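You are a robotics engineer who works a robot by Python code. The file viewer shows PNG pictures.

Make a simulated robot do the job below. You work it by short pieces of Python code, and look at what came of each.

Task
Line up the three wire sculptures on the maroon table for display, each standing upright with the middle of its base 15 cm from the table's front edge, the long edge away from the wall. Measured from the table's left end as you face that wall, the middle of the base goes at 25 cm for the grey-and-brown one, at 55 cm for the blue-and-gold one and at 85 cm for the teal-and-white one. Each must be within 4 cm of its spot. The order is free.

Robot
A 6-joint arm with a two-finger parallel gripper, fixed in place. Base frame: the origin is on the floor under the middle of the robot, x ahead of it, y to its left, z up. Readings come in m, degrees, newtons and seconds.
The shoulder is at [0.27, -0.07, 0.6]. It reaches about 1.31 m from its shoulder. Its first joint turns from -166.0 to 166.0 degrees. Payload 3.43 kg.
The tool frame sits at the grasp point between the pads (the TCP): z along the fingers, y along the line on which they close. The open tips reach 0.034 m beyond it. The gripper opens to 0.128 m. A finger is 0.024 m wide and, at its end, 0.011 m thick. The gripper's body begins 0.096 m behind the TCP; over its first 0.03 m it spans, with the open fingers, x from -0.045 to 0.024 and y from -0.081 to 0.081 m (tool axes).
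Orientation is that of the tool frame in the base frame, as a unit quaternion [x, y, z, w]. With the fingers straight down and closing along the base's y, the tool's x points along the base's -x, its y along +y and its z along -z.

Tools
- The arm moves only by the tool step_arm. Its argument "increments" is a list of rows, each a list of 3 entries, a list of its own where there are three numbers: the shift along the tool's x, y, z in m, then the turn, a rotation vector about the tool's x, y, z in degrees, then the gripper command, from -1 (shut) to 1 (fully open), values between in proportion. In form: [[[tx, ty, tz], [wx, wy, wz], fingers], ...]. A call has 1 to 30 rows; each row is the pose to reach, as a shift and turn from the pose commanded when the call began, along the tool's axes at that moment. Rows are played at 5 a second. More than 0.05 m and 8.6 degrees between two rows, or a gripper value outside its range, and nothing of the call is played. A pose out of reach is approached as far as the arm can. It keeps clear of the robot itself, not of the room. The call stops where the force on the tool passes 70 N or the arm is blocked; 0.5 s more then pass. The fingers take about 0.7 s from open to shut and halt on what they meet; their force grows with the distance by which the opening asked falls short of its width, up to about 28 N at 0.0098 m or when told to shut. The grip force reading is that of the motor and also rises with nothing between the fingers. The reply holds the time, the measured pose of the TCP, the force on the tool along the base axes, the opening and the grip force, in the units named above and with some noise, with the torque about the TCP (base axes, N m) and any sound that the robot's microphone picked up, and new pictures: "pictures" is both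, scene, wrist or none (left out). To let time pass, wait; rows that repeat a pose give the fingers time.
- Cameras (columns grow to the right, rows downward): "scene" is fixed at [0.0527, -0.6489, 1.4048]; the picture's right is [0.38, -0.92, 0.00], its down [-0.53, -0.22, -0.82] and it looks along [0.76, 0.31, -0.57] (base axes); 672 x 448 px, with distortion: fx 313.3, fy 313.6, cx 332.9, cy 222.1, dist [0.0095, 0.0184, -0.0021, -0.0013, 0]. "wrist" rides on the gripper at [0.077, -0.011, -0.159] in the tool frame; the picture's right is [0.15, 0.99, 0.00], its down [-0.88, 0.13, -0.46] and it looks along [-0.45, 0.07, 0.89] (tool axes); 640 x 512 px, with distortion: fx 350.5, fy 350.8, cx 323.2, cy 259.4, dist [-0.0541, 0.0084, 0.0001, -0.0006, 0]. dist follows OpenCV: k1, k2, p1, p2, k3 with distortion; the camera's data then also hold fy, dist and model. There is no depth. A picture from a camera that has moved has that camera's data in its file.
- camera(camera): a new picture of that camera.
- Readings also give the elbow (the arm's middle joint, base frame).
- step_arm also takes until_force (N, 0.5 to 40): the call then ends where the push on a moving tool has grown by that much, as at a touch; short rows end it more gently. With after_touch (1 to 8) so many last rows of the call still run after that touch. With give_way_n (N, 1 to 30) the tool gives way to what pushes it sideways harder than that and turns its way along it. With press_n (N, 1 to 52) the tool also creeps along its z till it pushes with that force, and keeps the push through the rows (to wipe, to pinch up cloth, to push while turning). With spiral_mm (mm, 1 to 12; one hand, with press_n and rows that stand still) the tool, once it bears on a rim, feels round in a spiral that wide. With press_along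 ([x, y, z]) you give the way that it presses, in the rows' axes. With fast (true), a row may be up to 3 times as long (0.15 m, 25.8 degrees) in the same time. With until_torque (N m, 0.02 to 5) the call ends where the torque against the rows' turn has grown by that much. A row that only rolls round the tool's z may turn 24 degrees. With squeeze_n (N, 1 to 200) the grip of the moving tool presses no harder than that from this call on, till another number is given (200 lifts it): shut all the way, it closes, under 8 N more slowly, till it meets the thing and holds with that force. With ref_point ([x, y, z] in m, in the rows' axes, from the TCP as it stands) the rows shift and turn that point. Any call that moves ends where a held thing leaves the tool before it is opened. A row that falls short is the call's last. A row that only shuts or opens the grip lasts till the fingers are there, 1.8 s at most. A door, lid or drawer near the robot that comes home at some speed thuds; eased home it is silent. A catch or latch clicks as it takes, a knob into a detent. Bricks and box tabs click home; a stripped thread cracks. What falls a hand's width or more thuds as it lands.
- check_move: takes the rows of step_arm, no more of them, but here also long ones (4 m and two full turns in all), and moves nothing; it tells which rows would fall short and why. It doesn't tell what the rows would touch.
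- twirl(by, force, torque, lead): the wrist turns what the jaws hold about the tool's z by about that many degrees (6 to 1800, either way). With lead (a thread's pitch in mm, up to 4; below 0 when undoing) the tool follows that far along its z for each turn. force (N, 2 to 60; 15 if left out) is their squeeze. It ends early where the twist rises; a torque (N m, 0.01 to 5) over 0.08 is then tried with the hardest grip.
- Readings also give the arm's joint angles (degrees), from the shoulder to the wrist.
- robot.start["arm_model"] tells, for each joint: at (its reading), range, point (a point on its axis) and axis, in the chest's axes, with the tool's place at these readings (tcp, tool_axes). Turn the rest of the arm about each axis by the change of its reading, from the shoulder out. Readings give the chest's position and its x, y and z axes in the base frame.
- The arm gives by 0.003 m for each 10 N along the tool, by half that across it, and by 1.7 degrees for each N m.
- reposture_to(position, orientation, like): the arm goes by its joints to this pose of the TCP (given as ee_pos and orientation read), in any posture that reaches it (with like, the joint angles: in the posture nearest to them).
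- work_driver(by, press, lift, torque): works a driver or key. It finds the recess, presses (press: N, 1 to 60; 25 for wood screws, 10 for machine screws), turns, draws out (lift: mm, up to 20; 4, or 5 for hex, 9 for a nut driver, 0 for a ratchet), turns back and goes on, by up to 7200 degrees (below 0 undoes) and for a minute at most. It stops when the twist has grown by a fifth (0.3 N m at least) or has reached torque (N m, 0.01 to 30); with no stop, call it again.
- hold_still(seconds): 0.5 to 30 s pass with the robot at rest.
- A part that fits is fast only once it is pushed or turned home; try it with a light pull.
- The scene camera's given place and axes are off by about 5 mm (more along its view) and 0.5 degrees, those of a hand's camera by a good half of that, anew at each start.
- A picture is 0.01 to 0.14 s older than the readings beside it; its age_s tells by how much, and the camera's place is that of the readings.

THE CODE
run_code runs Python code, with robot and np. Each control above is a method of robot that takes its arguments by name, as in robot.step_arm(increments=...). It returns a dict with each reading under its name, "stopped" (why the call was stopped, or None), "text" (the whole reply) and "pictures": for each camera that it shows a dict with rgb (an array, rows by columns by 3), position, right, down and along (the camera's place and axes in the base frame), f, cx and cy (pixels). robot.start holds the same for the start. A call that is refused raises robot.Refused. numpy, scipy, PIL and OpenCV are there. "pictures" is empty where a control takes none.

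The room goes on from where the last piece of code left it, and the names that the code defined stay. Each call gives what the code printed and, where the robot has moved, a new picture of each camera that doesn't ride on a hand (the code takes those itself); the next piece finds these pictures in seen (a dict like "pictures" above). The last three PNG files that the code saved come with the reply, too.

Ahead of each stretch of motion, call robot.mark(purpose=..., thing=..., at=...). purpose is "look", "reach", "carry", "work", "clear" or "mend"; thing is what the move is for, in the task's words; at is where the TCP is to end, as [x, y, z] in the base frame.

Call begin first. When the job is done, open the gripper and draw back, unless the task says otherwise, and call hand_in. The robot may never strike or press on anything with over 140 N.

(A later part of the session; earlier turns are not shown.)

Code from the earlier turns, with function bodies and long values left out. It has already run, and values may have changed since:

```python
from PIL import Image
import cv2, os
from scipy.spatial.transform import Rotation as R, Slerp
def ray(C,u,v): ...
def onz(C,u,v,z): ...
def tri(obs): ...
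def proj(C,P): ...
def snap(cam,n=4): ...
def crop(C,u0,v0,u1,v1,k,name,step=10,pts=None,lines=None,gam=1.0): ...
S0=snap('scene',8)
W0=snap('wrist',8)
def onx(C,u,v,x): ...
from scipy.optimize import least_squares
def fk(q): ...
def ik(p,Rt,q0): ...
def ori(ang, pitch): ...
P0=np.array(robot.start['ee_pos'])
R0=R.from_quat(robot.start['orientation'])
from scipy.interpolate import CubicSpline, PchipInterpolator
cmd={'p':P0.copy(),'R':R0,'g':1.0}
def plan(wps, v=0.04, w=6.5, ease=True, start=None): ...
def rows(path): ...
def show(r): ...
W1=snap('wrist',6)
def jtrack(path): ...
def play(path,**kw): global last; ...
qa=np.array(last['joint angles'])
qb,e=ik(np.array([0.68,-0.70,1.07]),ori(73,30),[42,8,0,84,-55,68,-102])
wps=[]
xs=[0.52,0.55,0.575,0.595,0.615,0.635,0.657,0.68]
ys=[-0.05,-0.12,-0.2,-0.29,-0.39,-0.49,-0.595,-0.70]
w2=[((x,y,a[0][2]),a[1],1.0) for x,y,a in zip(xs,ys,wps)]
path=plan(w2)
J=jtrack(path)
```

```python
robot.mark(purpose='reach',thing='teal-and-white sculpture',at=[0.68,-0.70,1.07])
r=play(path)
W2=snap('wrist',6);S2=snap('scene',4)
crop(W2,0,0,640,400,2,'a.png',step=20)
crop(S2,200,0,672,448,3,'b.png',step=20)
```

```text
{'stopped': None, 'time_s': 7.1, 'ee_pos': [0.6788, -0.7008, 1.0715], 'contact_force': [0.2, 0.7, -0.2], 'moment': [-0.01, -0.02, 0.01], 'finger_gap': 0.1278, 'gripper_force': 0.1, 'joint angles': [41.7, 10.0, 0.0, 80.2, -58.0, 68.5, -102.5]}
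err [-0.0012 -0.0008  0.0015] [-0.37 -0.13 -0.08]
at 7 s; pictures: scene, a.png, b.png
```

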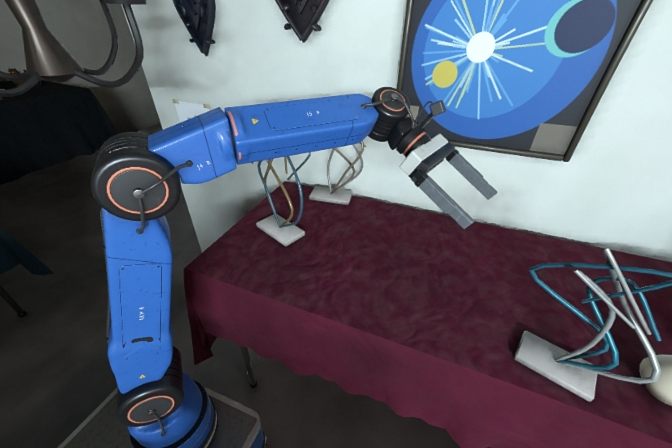

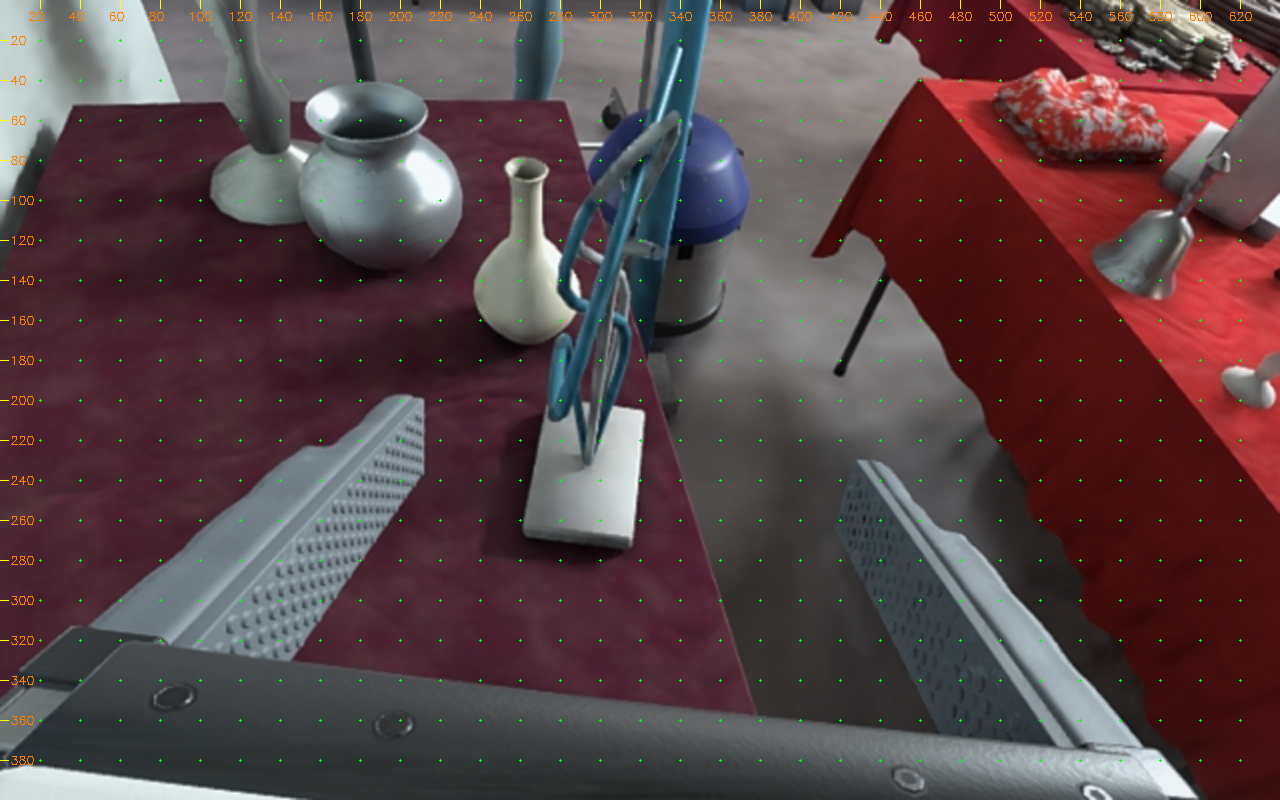

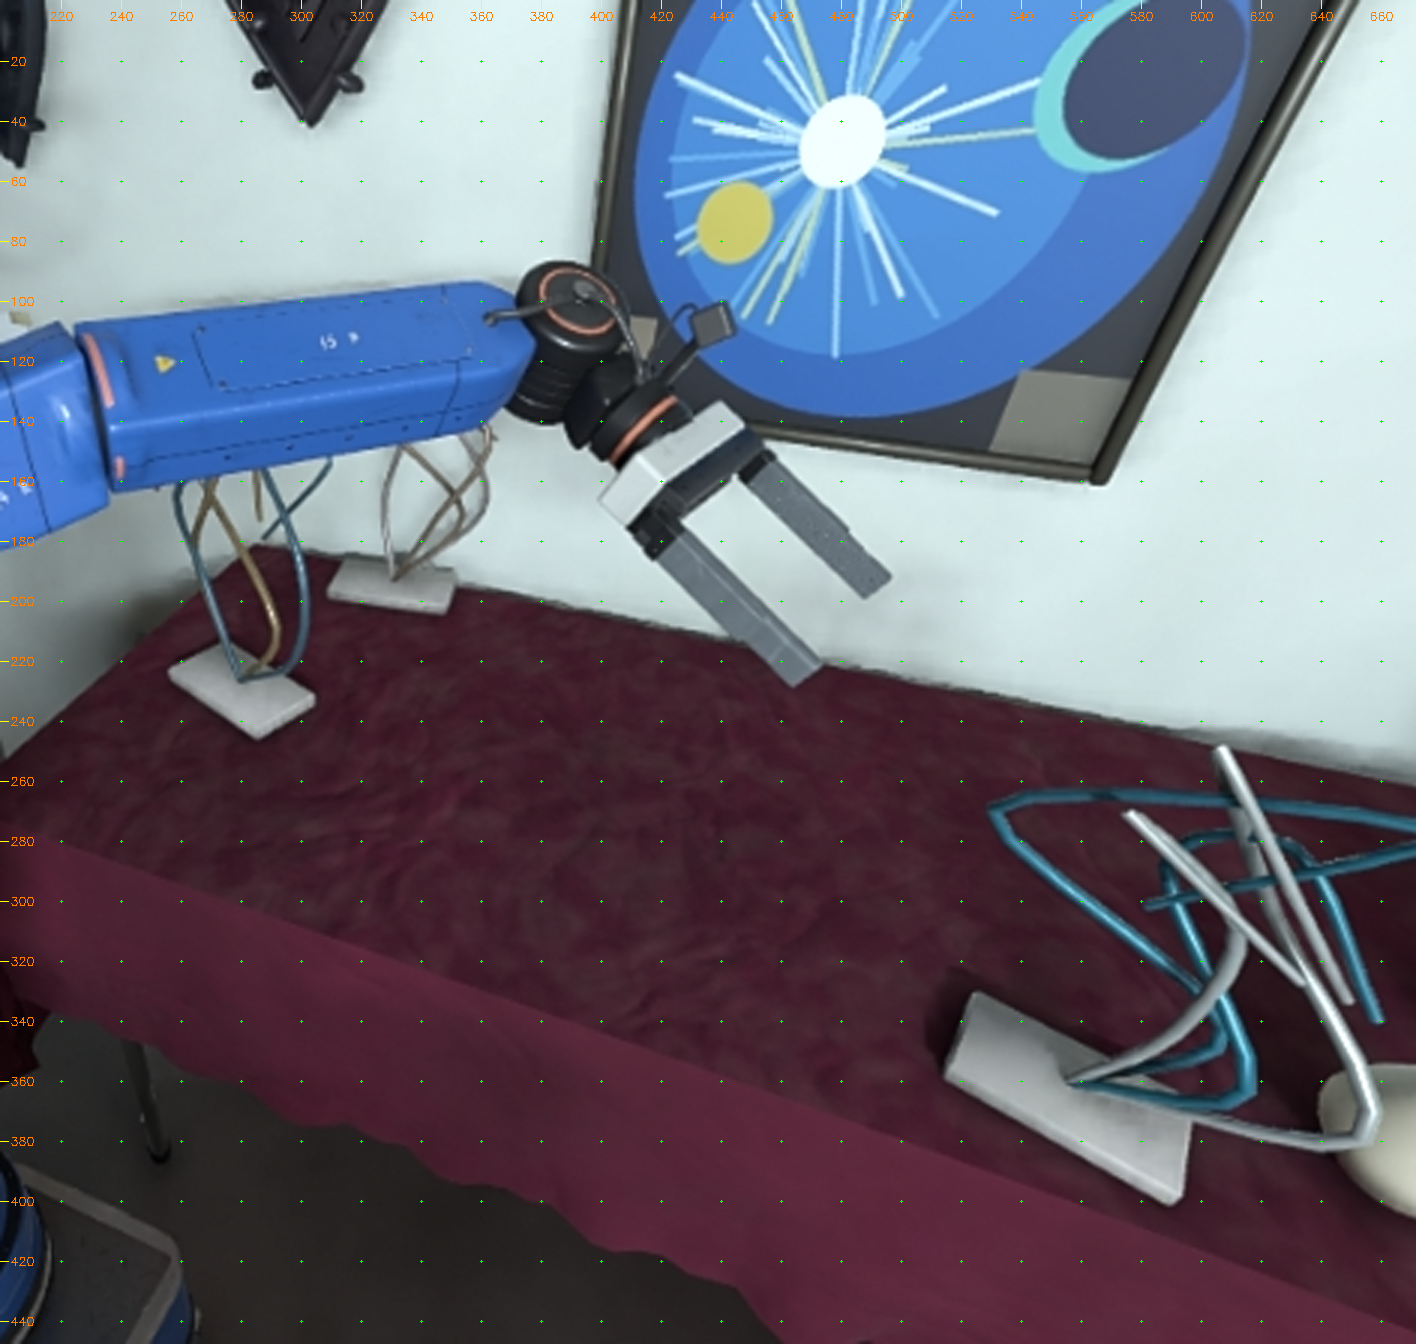

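```python
crop(W2,245,185,345,285,10,'a.png')
crop(S2,505,320,605,410,10,'b.png')
def tips(p,Rr,gap=0.1278):
    return np.array([p+Rr.apply([sx*0.012,sy*gap/2,0.034]) for sy in (1,-1) for sx in (1,-1)])
P2=np.array(last['ee_pos']);R2=R.from_quat(last['orientation'])
crop(S2,420,150,510,240,10,'c.png',pts=tips(P2,R2))
print(proj(W2,tips(P2,R2)),proj(S2,tips(P2,R2)),proj(S0,tips(P0,R0)))
```

```text
[[433.2039 223.025 ]
 [422.207  258.6915]
 [215.6099 191.9353]
 [215.1109 230.6479]] [[477.483  223.0476]
 [468.4728 229.5934]
 [498.2307 196.4885]
 [489.68   202.9949]] [[ 94.4276 172.707 ]
 [104.4067 168.6387]
 [135.9831 183.233 ]
 [145.2767 178.6554]]
at 7 s; pictures: a.png, b.png, c.png
```

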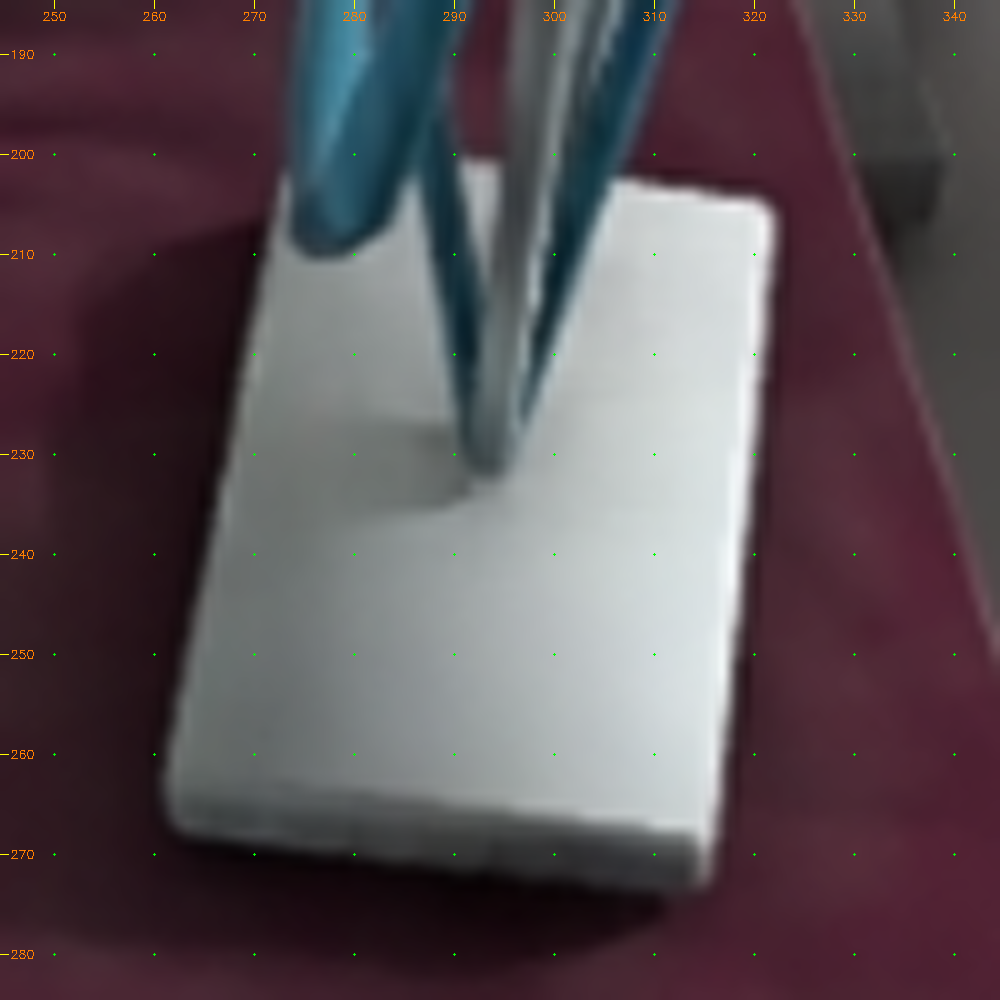

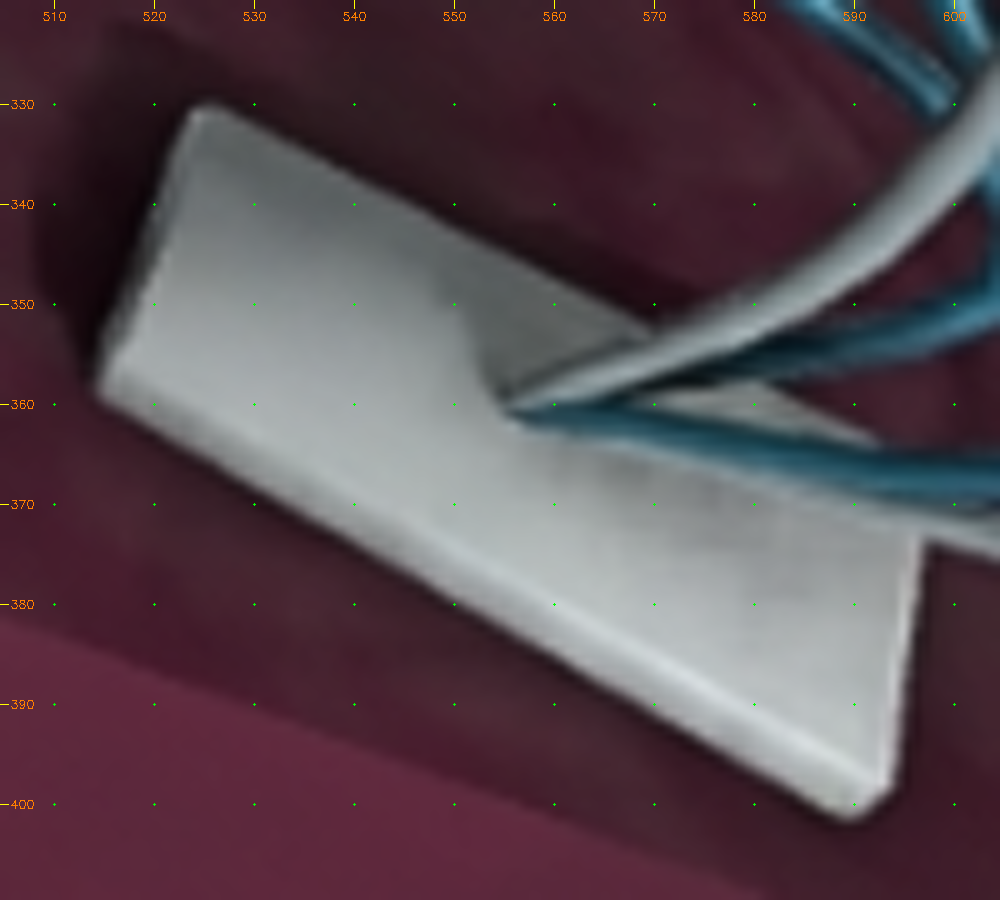

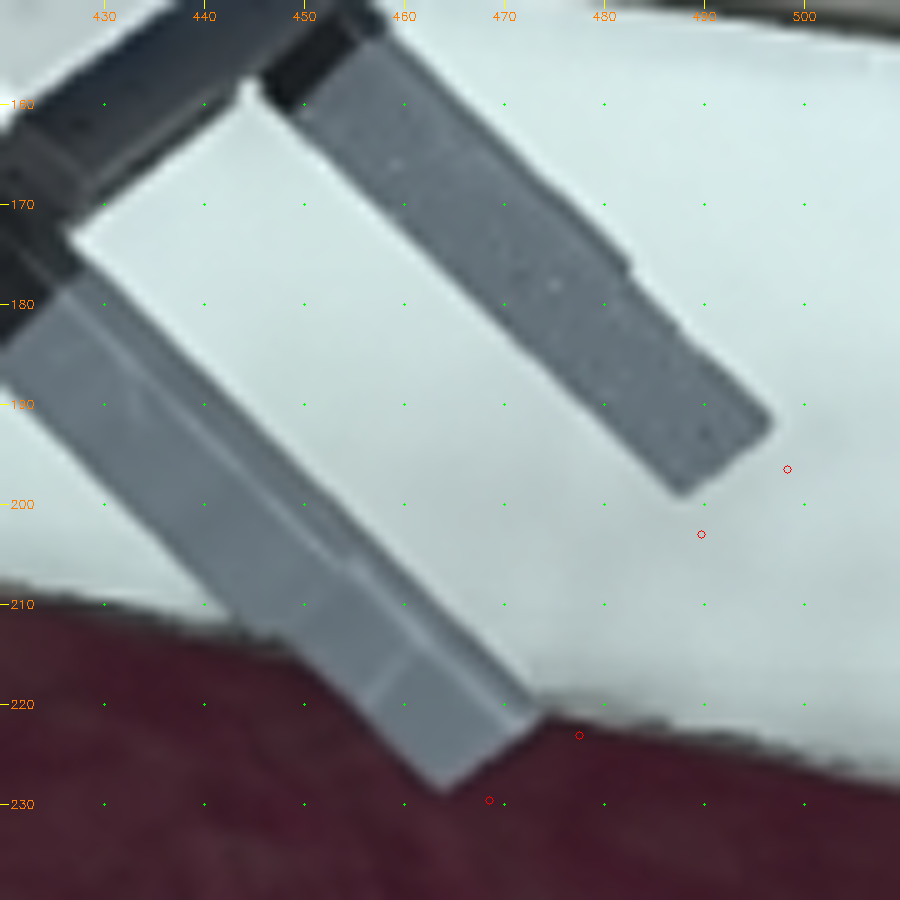

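```python
def adj(C,x):
    # x: shift (cam axes) and rotation (cam axes, rad)
    M=np.stack([C['right'],C['down'],C['along']],1);u,_,vt=np.linalg.svd(M);M=u@vt
    D=dict(C);D['position']=np.array(C['position'])+M@x[:3];M2=M@R.from_rotvec(x[3:]).as_matrix()
    D['right'],D['down'],D['along']=M2.T;return D
def corner(b,zt,i,top=1):
    cx,cy,a,L,Wd,h=b;e=np.array([np.cos(a),np.sin(a),0]);n=np.array([np.sin(a),-np.cos(a),0])
    s={'LF':(1,-1),'RF':(-1,-1),'RB':(-1,1),'LB':(1,1),'C':(0,0)}[i]
    return np.array([cx,cy,zt+h*top])+e*s[0]*L/2+n*s[1]*Wd/2
# observations
OB=[('S',S0,'T','LF',1,517,355.3),('S',S0,'T','LF',0,513.4,359.3),('S',S0,'T','RF',1,594,398.3),('S',S0,'T','RF',0,589.7,402.5),('S',S0,'T','LB',1,524.8,329),('S',S0,'T','C',1,557,360.7),
 ('W',W2,'T','LF',1,316.2,268.3),('W',W2,'T','LF',0,315.3,274),('W',W2,'T','LB',1,260.8,262.3),('W',W2,'T','LB',0,261.5,268.2),('W',W2,'T','RF',1,322.5,204.3),('W',W2,'T','C',1,293.5,231),
 ('S',S0,'B','LF',1,255.2,222.9),('S',S0,'B','RF',0,285.5,246.5),('S',S0,'B','RB',1,305,231),('S',S0,'B','C',1,280,226.3),
 ('W',W0,'B','C',1,197.5,319.5),('W',W0,'B','LF',0,248,314),('W',W0,'B','LF',1,248,318.5),('W',W0,'B','RF',0,177,283.3)]
TIP=[('W',W2,P2,R2,1,-1,211.3,198.7),('W',W2,P2,R2,-1,-1,211.3,236.5),('W',W2,P2,R2,1,1,428,230),('W',W2,P2,R2,-1,1,417.5,263),
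 ('S',S2,P2,R2,1,-1,497.3,192),('S',S2,P2,R2,-1,-1,487.7,199.7),('S',S2,P2,R2,1,1,475,220),('S',S0,P0,R0,1,1,88,167.5),('S',S0,P0,R0,-1,1,98,163)]
EDG=[('W',W0,'F',160,165),('W',W0,'F',0,143.5),('W',W0,'F',309,184),('W',W0,'L',309,184),('W',W0,'L',288,346),('W',W1,'F',344,195),('W',W1,'L',344,195),('W',W2,'F',324,185),('W',W2,'F',344.5,251),('W',W2,'F',378,356),
 ('S',S0,'F',184,269),('S',S0,'L',184,269),('S',S0,'L',285,181),('S',S0,'F',505,382),('S',S0,'F',580,409)]
def bundle():
    x0=np.r_[np.zeros(12),0.034,0.74,0.538,0.04, 0.612,-0.95,np.radians(73),0.14,0.083,0.015, 0.82,-0.127,np.radians(69),0.165,0.088,0.015, 1.11,-0.2,np.radians(97),0.165,0.09,0.015]
    def un(x): return dict(S=x[:6],W=x[6:12],tip=x[12],zt=x[13],F=x[14],L=x[15],T=x[16:22],B=x[22:28],G=x[28:34])
    def f(x):
        m=un(x);r=[]
        for k,C,b,i,top,u,v in OB: r+=list((proj(adj(C,m[k]),corner(m[b],m['zt'],i,top))[0]-(u,v))/0.7)
        for k,C,p,Rr,sx,sy,u,v in TIP: r+=list((proj(adj(C,m[k]),p+Rr.apply([sx*.012,sy*.0639,m['tip']]))[0]-(u,v))/1.0)
        for k,C,e,u,v in EDG:
            p=onz(adj(C,m[k]),u,v,m['zt']);r.append((p[0]-m['F'] if e=='F' else p[1]-m['L'])/(0.002 if k=='W' else 0.004))
        r+=list(m['S']/np.array([.005,.005,.008,.009,.009,.009]))+list(m['W']/np.array([.003,.003,.004,.005,.005,.005]))+[(m['tip']-.034)/.002]
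        r+=list((x[16:]-x0[16:])/0.1)
        return np.array(r)
    s=least_squares(f,x0,x_scale=0.01);cov=np.linalg.inv(s.jac.T@s.jac)
    m=un(s.x);sd=un(np.sqrt(np.diag(cov)))
    for k in m: print(k,np.round(m[k],4),'+-',np.round(sd[k],4))
    print('res',s.fun[:-18].round(1))
    return m
M=bundle()
```

```text
S [ 0.0015 -0.0008  0.006  -0.012   0.0063 -0.0043] +- [0.0033 0.0028 0.0018 0.0036 0.0034 0.0016]
W [ 0.0032 -0.003  -0.0029 -0.0014 -0.0024  0.0028] +- [0.0007 0.001  0.0016 0.0027 0.0027 0.0024]
tip 0.0327 +- 0.0016
zt 0.7164 +- 0.0024
F 0.5407 +- 0.0011
L 0.0404 +- 0.0015
T [ 0.6255 -0.9681  1.2776  0.1423  0.0902  0.018 ] +- [0.001  0.0029 0.0067 0.0012 0.0011 0.0013]
B [ 0.8307 -0.1324  1.1963  0.1497  0.0969  0.0156] +- [0.0018 0.0015 0.0112 0.0015 0.0029 0.0019]
G [ 1.11  -0.2    1.693  0.165  0.09   0.015] +- [0.1 0.1 0.1 0.1 0.1 0.1]
res [-0.7  0.2  0.6  0.7  0.2 -0.2  0.2 -0.1  1.6  0.5 -1.  -0.8  0.2  0.9
 -0.2  0.7  0.3 -0.1 -0.3 -0.3 -0.4 -0.6  0.3  0.   2.5  1.7 -2.9 -1.
 -0.8 -1.6  0.6  0.9  4.8  2.1  0.2  0.2 -2.   0.7 -3.3 -2.7  0.4  0.
  0.3  0.3 -0.1 -1.4 -0.2  0.7 -1.   1.2 -0.   0.   0.3 -0.2 -0.2 -0.7
  0.1 -0.3  1.3  0.1  0.5  0.3 -0.4 -0.8 -0.1  0.2  0.1 -0.9  0.1  0.4
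  0.1 -0.7 -0.5  0.3 -0.2  0.7 -1.3  0.7 -0.5  1.1 -1.  -0.7 -0.3 -0.5
  0.6 -0.7]
at 7 s; pictures: none, as the robot has not moved
```

```python
OB=[o for o in OB if not (o[0]=='W' and o[2]=='B' and o[3]=='RF')]
M=bundle()
crop(W1,150,265,280,355,8,'a.png')
crop(W2,395,210,475,290,10,'b.png')
crop(W2,165,180,245,260,10,'c.png')
```

```text
S [ 0.0051 -0.0002  0.0067 -0.012   0.0028 -0.0047] +- [0.0033 0.0029 0.0018 0.0036 0.0034 0.0016]
W [ 0.0023 -0.0033 -0.002  -0.0011  0.0018  0.0029] +- [0.0008 0.001  0.0016 0.0027 0.0029 0.0024]
tip 0.0334 +- 0.0016
zt 0.7193 +- 0.0024
F 0.5397 +- 0.0011
L 0.0413 +- 0.0015
T [ 0.6241 -0.9666  1.2777  0.1415  0.0898  0.0176] +- [0.0011 0.0029 0.0067 0.0012 0.0011 0.0013]
B [ 0.8236 -0.1342  1.2227  0.1647  0.0919  0.0168] +- [0.002  0.0015 0.0159 0.0023 0.0032 0.002 ]
G [ 1.11  -0.2    1.693  0.165  0.09   0.015] +- [0.1 0.1 0.1 0.1 0.1 0.1]
res [-0.8  0.1  0.6  0.5  0.1 -0.1  0.3 -0.2  1.6  0.5 -1.  -0.8  0.3  0.9
 -0.1  0.6  0.4 -0.1 -0.3 -0.4 -0.5 -0.6  0.3  0.   0.2  0.7  0.1  0.5
  0.2 -0.2 -0.2  1.1  0.5  0.2  1.1 -0.4 -1.2  0.8  0.3 -0.1  0.1  0.3
 -0.  -1.4 -0.2  0.8 -0.8  1.2  0.1 -0.   0.1 -0.1 -0.  -0.7  0.2 -0.2
  1.3  0.2  0.4  0.6  0.2 -0.9 -0.1  0.2  0.2 -0.6 -0.4 -0.7 -0.7 -0.7
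 -0.5  1.  -0.   0.8 -1.3  0.3 -0.5  0.8 -1.1 -0.5 -0.2  0.4  0.6 -0.3]
at 7 s; pictures: a.png, b.png, c.png
```

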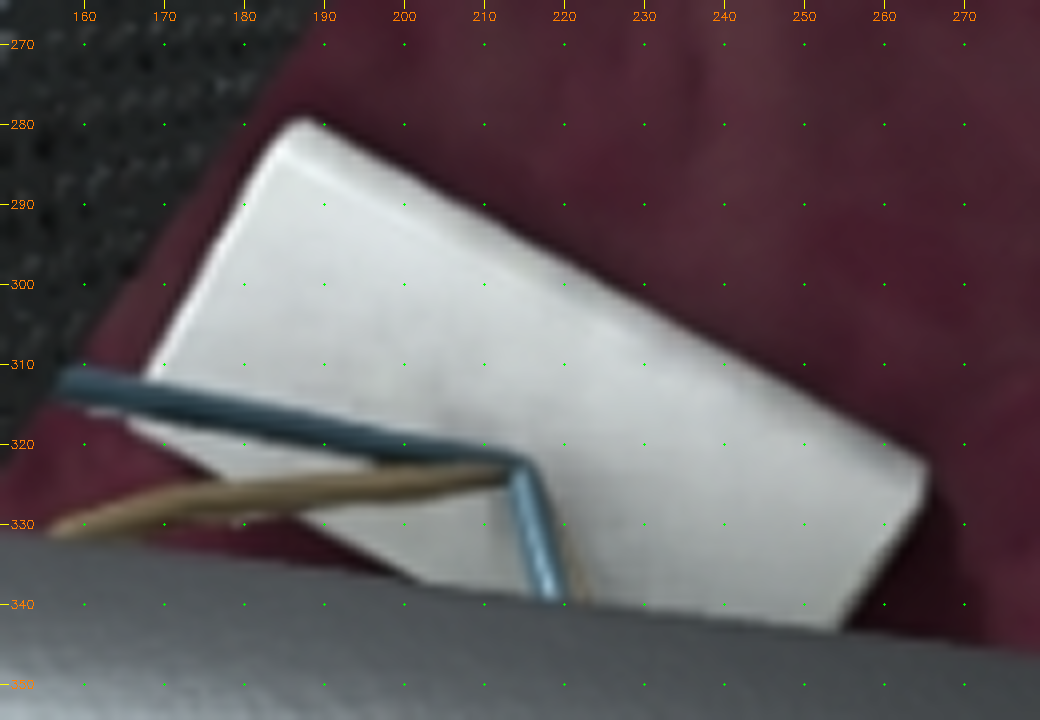

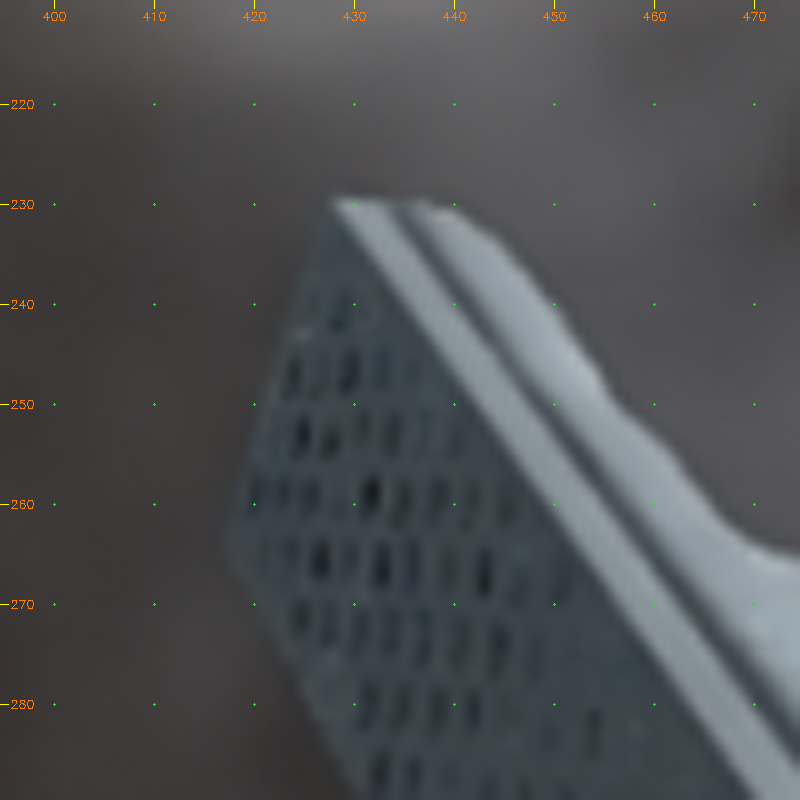

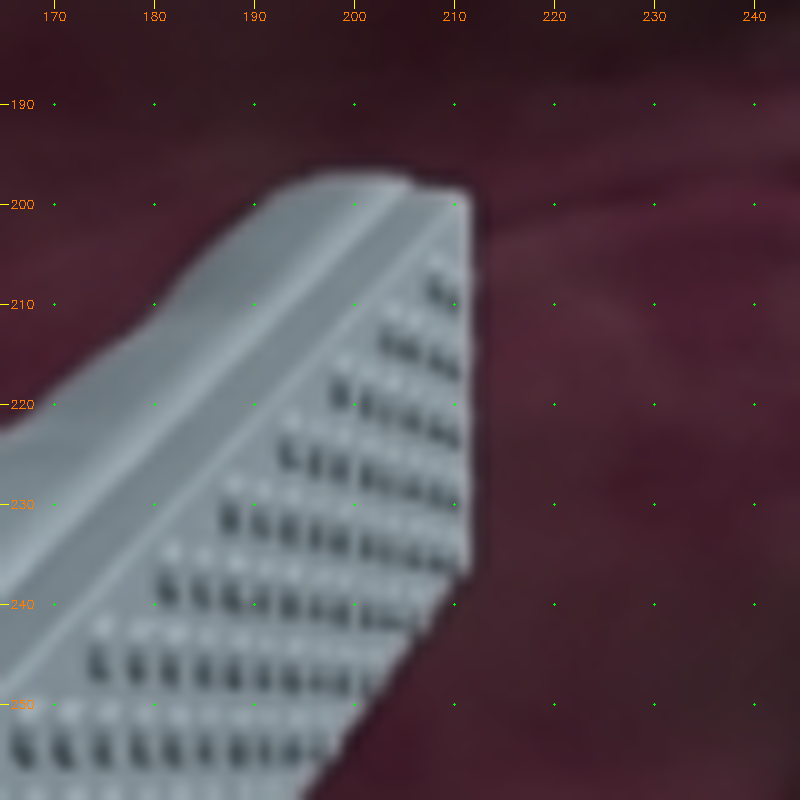

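```python
OB+=[('W',W1,'B','RF',0,187,278.3),('W',W1,'B','RF',1,183.5,283),('W',W1,'B','RB',1,164.3,317.5),('W',W1,'B','LF',0,266,322.3),('W',W1,'B','LF',1,265.5,327),('W',W1,'B','C',1,214.5,322.8),
 ('S',S0,'G','LF',1,308.3,195.7),('S',S0,'G','LF',0,308.5,199.2),('S',S0,'G','RF',0,348.2,204.7),('S',S0,'G','RB',1,351.7,189.5),('S',S0,'G','LB',1,314.5,185.5),('S',S0,'G','C',1,331,192.8)]
M=bundle()
Sa=adj(S0,M['S'])
def onplane(C,b,u,v):
    cx,cy,a=b[:3];e=np.array([np.cos(a),np.sin(a),0]);n=np.array([np.sin(a),-np.cos(a),0]);c=np.array([cx,cy,M['zt']])
    o,d=ray(C,u,v);p=o+d*((c-o)@n)/(d@n);return (p-c)@e,p[2]-M['zt']
WIRES={'T':[[(557,360.7),(590,353),(606,348),(603,332),(560,300),(536,280),(531,269),(545,265),(620,267),(672,275),(700,279),(672,283),(582,302)],
 [(557,360.7),(605,368),(616,361),(607,332),(588,290),(597,280),(630,280),(645,300),(659,340)],[(557,360.7),(590,345),(608,326),(613,310),(605,296),(576,270),(634,327)],
 [(557,360.7),(597,371),(640,380),(655,378),(656,365),(635,323),(615,280),(606,249),(650,334)]],
 'B':[[(280,226),(295,223),(302,205),(298,180),(283,148),(269,125),(267,130),(268,160)],[(280,226),(266,188),(258,165),(262,158),(285,151),(309,150),(309,155),(287,179)],
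 [(280,226),(290,217),(292,207),(270,165),(259,141),(255,146),(252,163)],[(280,226),(264,182),(275,149),(281,139),(284,146),(286,173)]],
 'G':[[(331,193),(327,170),(335,142),(340,108),(337,103),(316,120),(296,141)],[(331,193),(356,175),(362,165),(358,150),(325,108),(315,101),(313,108),(320,143)],
 [(331,193),(352,177),(352,166),(327,139),(315,113),(350,133),(365,146)],[(331,193),(363,148),(357,137),(310,108),(305,115),(300,141)]]}
im=np.full((640,1800,3),255,np.uint8)
for j,k in enumerate('TBG'):
    T_=lambda s,h:(int(300+600*j+50-s*1200),int(600-h*1200))
    tot=0;mom=np.zeros(2)
    for w_ in WIRES[k]:
        q=np.array([onplane(Sa,M[k],*p) for p in w_])
        for a,b in zip(q[:-1],q[1:]):
            cv2.line(im,T_(*a),T_(*b),(0,100,150),10);l=np.linalg.norm(a-b);tot+=l;mom+=l*(a+b)/2
    print(k,'wire len',tot,'centroid',mom/tot)
    cv2.rectangle(im,T_(-M[k][3]/2,0),T_(M[k][3]/2,M[k][5]),(100,100,100),-1)
    p=np.radians(25);z=np.array([-np.cos(p),-np.sin(p)]);x=np.array([-np.sin(p),np.cos(p)])
    tcp=np.array([-0.02,0.003])-0.034*z+0.012*x
    for (x0,x1,z0,z1) in [(-.012,.012,-.096,.034),(-.045,.024,-.15,-.096),(.06,.095,-.19,-.15),(-.045,.045,-.21,-.15),(-.065,.065,-.31,-.2)]:
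        cv2.polylines(im,[np.array([T_(*(tcp+a*x+b*z)) for a,b in [(x0,z0),(x0,z1),(x1,z1),(x1,z0)]])],True,(255,0,0),2)
cv2.line(im,(0,600),(1800,600),(0,0,0),1);Image.fromarray(im).save('a.png')
```

```text
S [ 0.0062 -0.001   0.0072 -0.0135  0.0015 -0.0047] +- [0.0032 0.0028 0.0018 0.0035 0.0034 0.0016]
W [ 0.0023 -0.0035 -0.0021 -0.0018  0.0019  0.0025] +- [0.0007 0.001  0.0016 0.0027 0.0027 0.0024]
tip 0.0334 +- 0.0016
zt 0.7195 +- 0.0023
F 0.5399 +- 0.0011
L 0.0412 +- 0.0015
T [ 0.6242 -0.9664  1.2784  0.1415  0.0898  0.0173] +- [0.001  0.0029 0.0067 0.0011 0.0011 0.0013]
B [ 0.8209 -0.1358  1.2103  0.1671  0.0898  0.0171] +- [0.0016 0.0014 0.007  0.001  0.0017 0.0014]
G [ 1.1151 -0.2079  1.7373  0.1669  0.0913  0.0179] +- [0.0058 0.0029 0.0214 0.0028 0.0064 0.0036]
res [-0.9  0.   0.5  0.4  0.  -0.1  0.3 -0.2  1.6  0.4 -1.1 -0.8  0.3  0.9
 -0.   0.4  0.4 -0.1 -0.2 -0.5 -0.5 -0.7  0.3 -0.   0.5  0.3  0.3  1.
  0.3  0.7 -0.1  1.3 -0.9 -1.6  0.6 -0.7 -1.8  0.5  0.2  0.4  0.1 -0.
  0.3  1.1  1.6  0.2  0.1  1.   0.4  0.3  0.2  0.1  0.2  0.4 -0.3 -0.4
  0.6  0.4 -0.1 -0.3 -0.5 -0.1  0.3 -0.1  0.1  0.2 -0.1 -1.3 -0.3  0.8
 -0.7  1.   0.2 -0.1  0.1 -0.2 -0.2 -0.8  0.1 -0.3  1.3  0.3  0.4  0.6
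  0.3 -0.9 -0.   0.2  0.2 -0.6 -0.6 -0.9 -0.9 -0.8 -0.5  1.2 -0.2  0.9
 -1.5  0.2 -0.5  0.8 -1.2 -0.5 -0.4  0.4  0.5 -0.3]
T wire len 2.2011259015637625 centroid [-0.0173  0.1883]
B wire len 2.222363868986411 centroid [-0.0249  0.2223]
G wire len 2.4966822429035544 centroid [-0.0145  0.2282]
at 7 s; pictures: a.png
```

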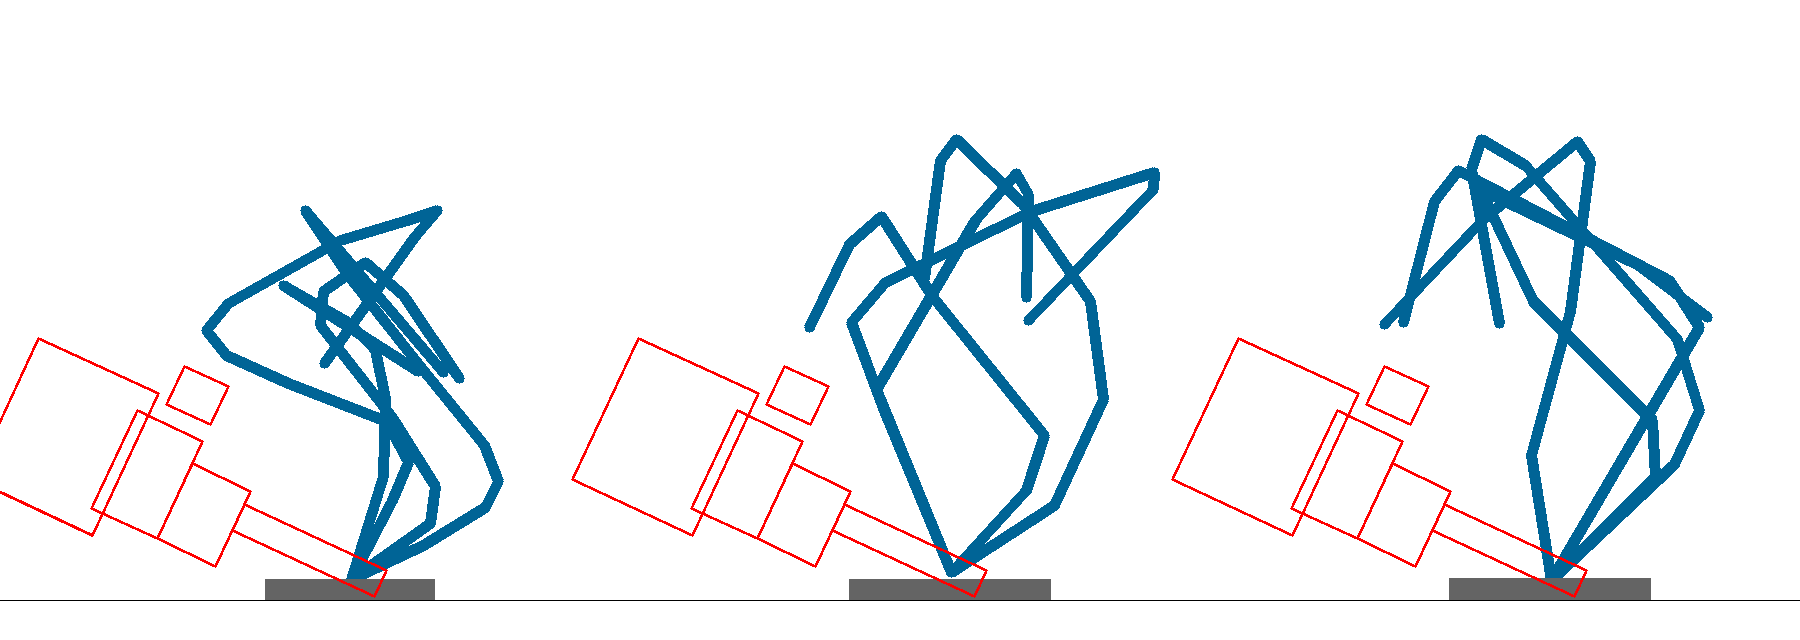

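```python
W2a=adj(W2,M['W']);S2a=adj(S2,M['S'])
def loc(b,p):
    cx,cy,a=b[:3];e=np.array([np.cos(a),np.sin(a),0]);n=np.array([np.sin(a),-np.cos(a),0]);c=np.array([cx,cy,M['zt']]);return np.array([(p-c)@e,(p-c)@n,p[2]-M['zt']])
Ls=[]
for uv in [(531,269),(536,280),(560,300),(545,265)]:
    o,d=ray(Sa,*uv);L=np.array([o+d*t for t in np.linspace(.66,.86,11)]);Ls.append(L)
    print(uv)
    for p in L:
        q=proj(W2a,p)[0]
        if 255<q[0]<305: print('   ',q.round(1),loc(M['T'],p))
crop(W2a,240,10,380,240,5,'a.png',lines=Ls)
box=[P2+R2.apply([x,y,z]) for x in (0.065,0.10) for y in (-0.025,0.003) for z in (-0.15,-0.19)]
crop(S2a,360,75,480,195,8,'b.png',pts=box+[P2+R2.apply([.077,-.011,-.159])])
```

```text
(531, 269)
    [290.8 201.4] [0.1193 0.0013 0.224 ]
    [275.4 206.5] [0.1188 0.0175 0.2123]
    [260.6 211.3] [0.1183 0.0336 0.2006]
(536, 280)
    [301.4 200.1] [ 0.1034 -0.0093  0.2107]
    [286.8 204.9] [0.1025 0.0066 0.1986]
    [272.8 209.5] [0.1016 0.0225 0.1865]
    [259.5 213.8] [0.1007 0.0384 0.1744]
(560, 300)
    [302.8 183.1] [ 0.0526 -0.0078  0.1863]
    [290.1 187.2] [0.0505 0.0077 0.1739]
    [278.  191.2] [0.0483 0.0233 0.1615]
    [266.4 195. ] [0.0462 0.0388 0.1491]
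(545, 265)
    [300.5 172. ] [ 0.102  -0.0052  0.2506]
    [284.1 177.3] [0.101  0.0112 0.2392]
    [268.5 182.4] [0.1    0.0276 0.2279]
at 7 s; pictures: a.png, b.png
```

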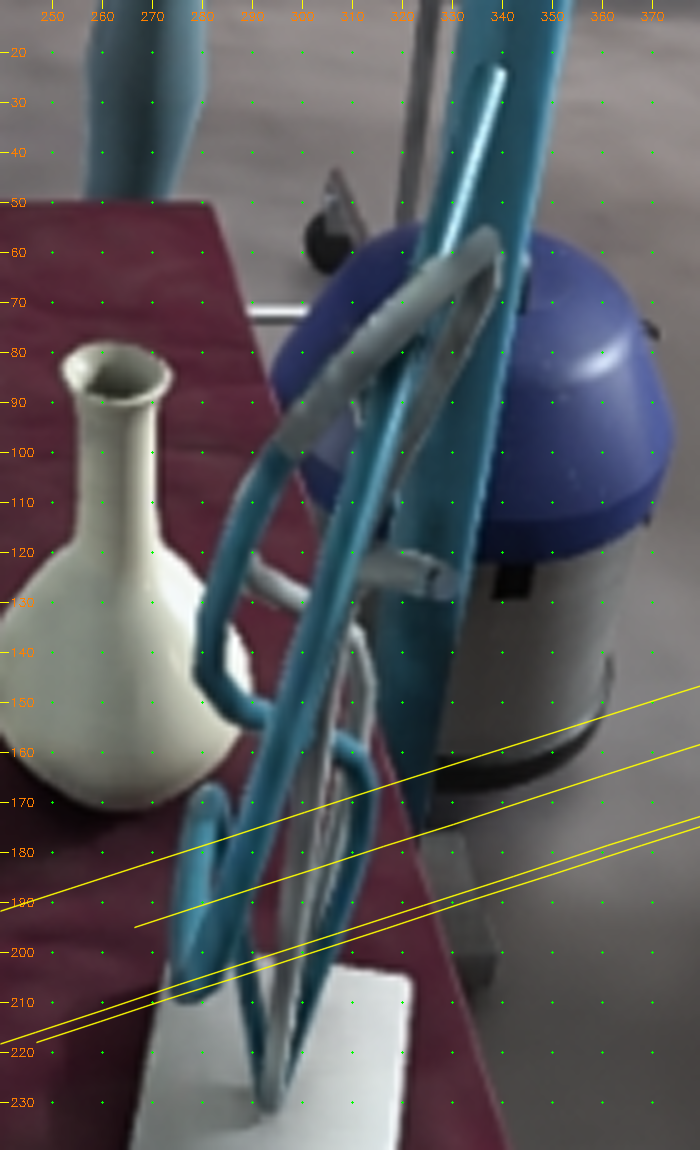

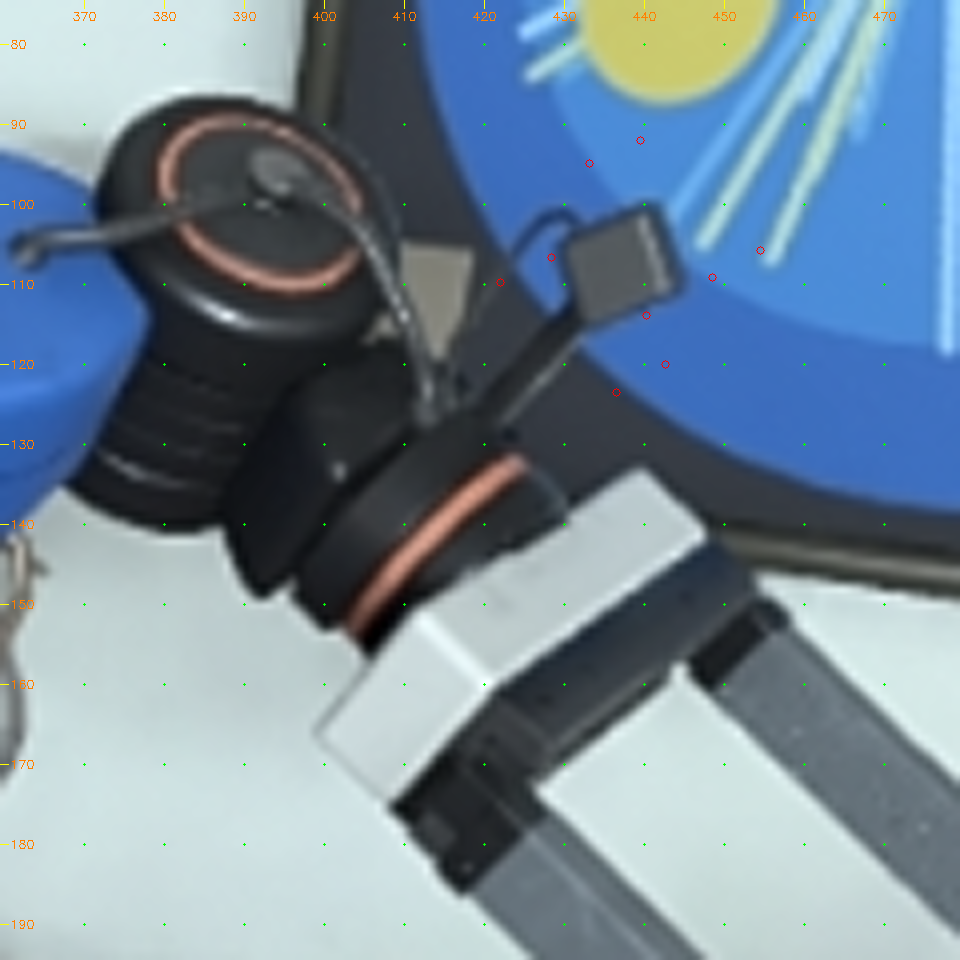

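```python
PIT=20
def gpose(c,ang,s0,h,pit=None,zt=None):
    # TCP pose with the fingertips' lower corner s0 along the base's axis from its middle and h above the table
    Rr=ori(ang,PIT if pit is None else pit);a=np.radians(ang)
    k=np.array([c[0]+s0*np.cos(a),c[1]+s0*np.sin(a),(M['zt'] if zt is None else zt)+h])
    return k-Rr.apply([-0.012,0,0.034]),Rr
b=M['T'];pp,rr=gpose(b[:2],np.degrees(b[2]),0.085,0.042)
path=plan([(pp,rr,1.0)],v=0.035)
print(jtrack(path)[[0,-1]].round(0))
robot.mark(purpose='reach',thing='teal-and-white sculpture',at=pp.tolist())
r=play(path)
W3=snap('wrist',6);S3=snap('scene',4);P3=np.array(last['ee_pos']);R3=R.from_quat(last['orientation'])
def boxl(b): return [np.array([corner(b,M['zt'],i,t) for i in ('LF','RF','RB','LB','LF')]) for t in (0,1)]
def boxp(b): return np.array([corner(b,M['zt'],i,t) for i in ('LF','RF','RB','LB') for t in (0,1)]+[corner(b,M['zt'],'C',1)])
crop(adj(W3,M['W']),190,90,450,300,5,'a.png',pts=boxp(M['T']))
crop(adj(S3,M['S']),380,200,672,420,4,'b.png',pts=tips(P3,R3))
```

```text
[[  42.   11.    0.   81.  -59.   67. -101.]
 [  51.   26.    0.   97.  -90.   51.  -63.]]
{'stopped': None, 'time_s': 10.0, 'ee_pos': [0.6541, -0.8588, 0.7871], 'contact_force': [0.4, 0.7, 0.4], 'moment': [-0.01, -0.03, -0.03], 'finger_gap': 0.1278, 'gripper_force': 0.1, 'joint angles': [51.1, 25.1, 0.0, 97.2, -89.6, 51.1, -64.2]}
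err [-0.0026 -0.0005  0.0027] [ 0.06  0.19 -0.26]
at 10 s; pictures: scene, a.png, b.png
```

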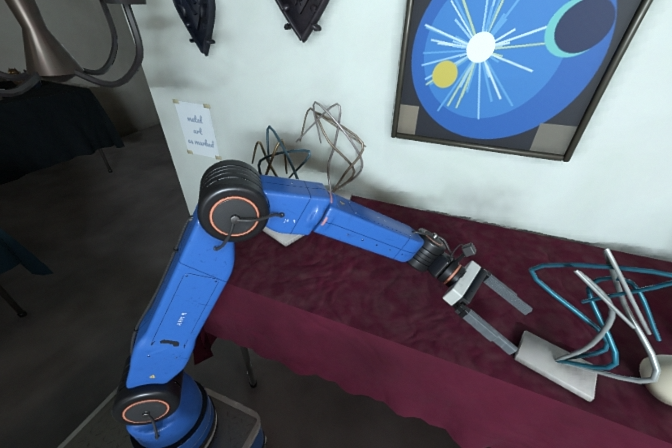

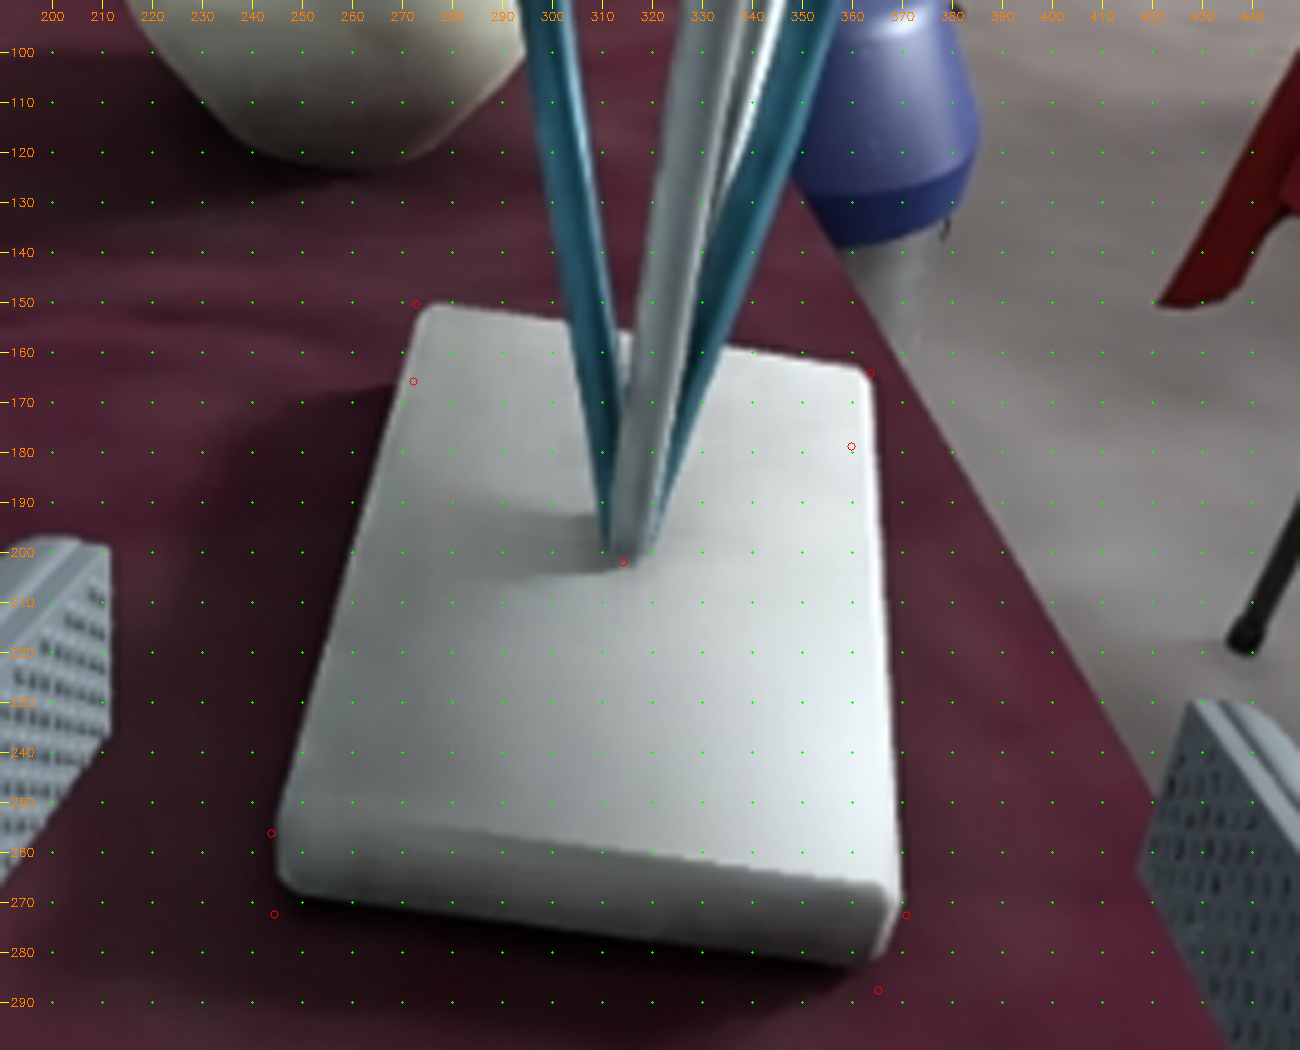

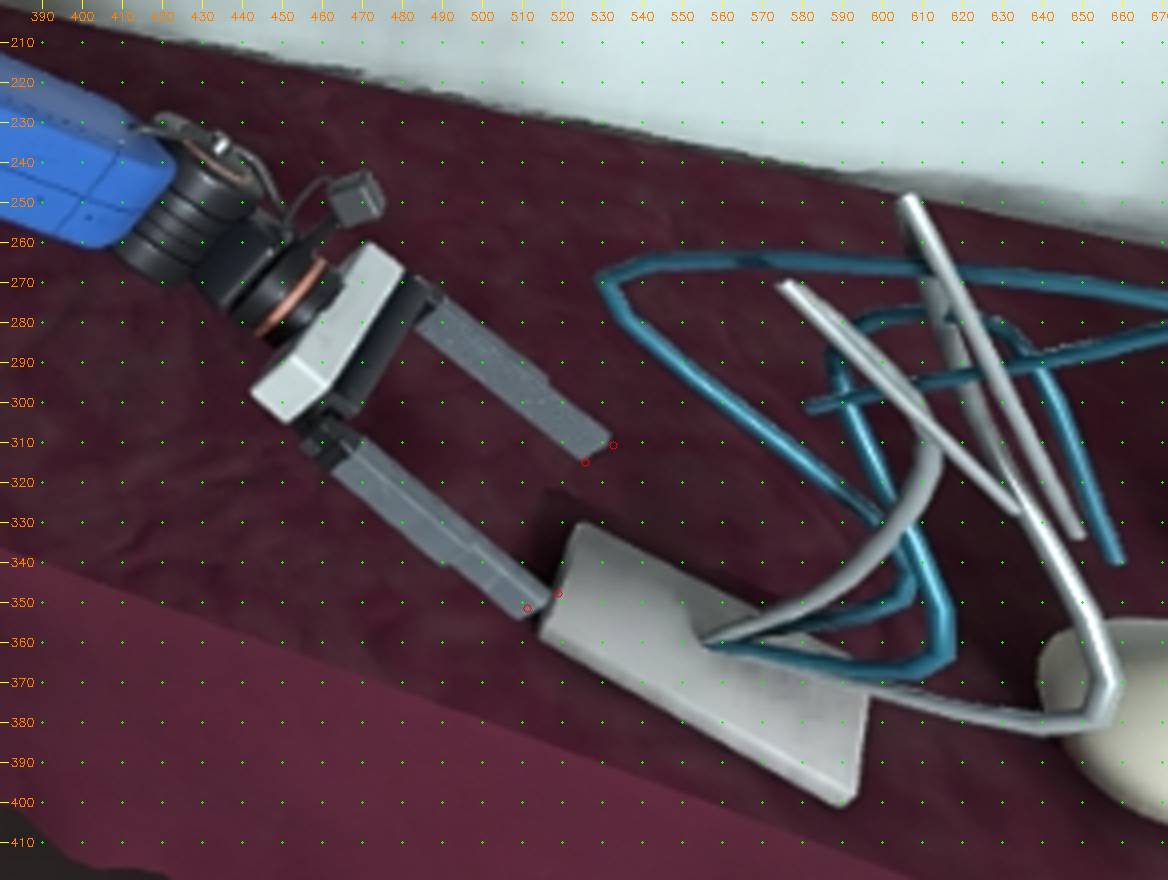

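```python
def cM(C):
    Mx=np.stack([C['right'],C['down'],C['along']],1);u,_,vt=np.linalg.svd(Mx);return R.from_matrix(u@vt)
RTC=R0.inv()*cM(W0);PTC=R0.inv().apply(W0['position']-P0)
def tcp_of(C):
    Rr=cM(C)*RTC.inv();return C['position']-Rr.apply(PTC),Rr
print(PTC,tcp_of(W3)[0],P3,cmd['p'],tcp_of(W2)[0],P2)
OB+=[('W',W3,'T','RB',1,273.5,149.3),('W',W3,'T','RF',1,363.8,163.3),('W',W3,'T','LF',1,370.3,269.5),('W',W3,'T','LB',1,244.6,252.5),('W',W3,'T','LF',0,365.5,284.5),('W',W3,'T','LB',0,245,268.5),('W',W3,'T','C',1,315,200.5)]
EDG+=[('W',W3,'F',360,146),('W',W3,'F',419,247)]
TIP+=[('S',S3,P3,R3,1,-1,532.7,309.7),('S',S3,P3,R3,-1,-1,525.3,314.7)]
M=bundle()
```

```text
[ 0.0762 -0.0098 -0.1577] [ 0.6561 -0.8573  0.7898] [ 0.6541 -0.8588  0.7871] [ 0.6567 -0.8583  0.7844] [ 0.6809 -0.7     1.0729] [ 0.6788 -0.7008  1.0715]
S [ 0.005  -0.0036  0.006  -0.0158  0.002  -0.0049] +- [0.003  0.0026 0.0013 0.003  0.0028 0.0014]
W [ 0.0021 -0.0016 -0.0037  0.0029  0.0027  0.0021] +- [0.0005 0.0006 0.0013 0.0016 0.0014 0.0022]
tip 0.0319 +- 0.0012
zt 0.7207 +- 0.0011
F 0.539 +- 0.0009
L 0.0412 +- 0.0012
T [ 0.6237 -0.967   1.2753  0.1412  0.0897  0.0172] +- [0.0006 0.0016 0.0036 0.0009 0.0006 0.0006]
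B [ 0.8191 -0.1355  1.2125  0.1671  0.0897  0.0167] +- [0.0013 0.0008 0.0069 0.001  0.0017 0.0014]
G [ 1.1122 -0.2085  1.7374  0.1666  0.091   0.0178] +- [0.0057 0.0026 0.0213 0.0028 0.0064 0.0036]
res [-0.5 -0.   1.   0.2  0.  -0.1  0.3 -0.3  2.2  0.4 -0.7 -0.8  0.2  0.5
 -0.1 -0.   0.5 -0.8 -0.2 -1.2 -0.4 -0.4  0.4 -0.2  0.3  0.3  0.2  1.
  0.1  0.7 -0.3  1.4 -1.  -1.6  0.4 -0.5 -1.9  0.5  0.1  0.4  0.1 -0.1
  0.3  1.2  1.6  0.3  0.1  0.9  0.4  0.3  0.2  0.1  0.2  0.3 -0.3 -0.4
  0.6  0.4 -0.1 -0.3 -0.5 -0.1  0.3  0.2  0.1  0.1  0.7  0.3 -0.1  0.6
 -0.4  0.2 -0.1  0.8 -0.4 -0.5  0.5 -0.5  0.2 -0.1 -0.4 -1.6 -0.5  0.6
 -1.1  1.1 -0.2 -0.1 -0.3 -0.1  0.2 -1.   0.4 -0.6 -0.7  0.8 -0.5 -0.
  1.1  0.2  0.1  0.6  0.5 -1.2  0.   0.3  0.4 -0.3 -0.8 -0.9 -1.3 -0.8
 -0.5  0.1  0.4  1.  -0.7  0.8 -1.8  0.2 -0.5  0.7 -0.5 -0.9  0.6  0.5
  0.4 -1. ]
at 10 s; pictures: none, as the robot has not moved
```

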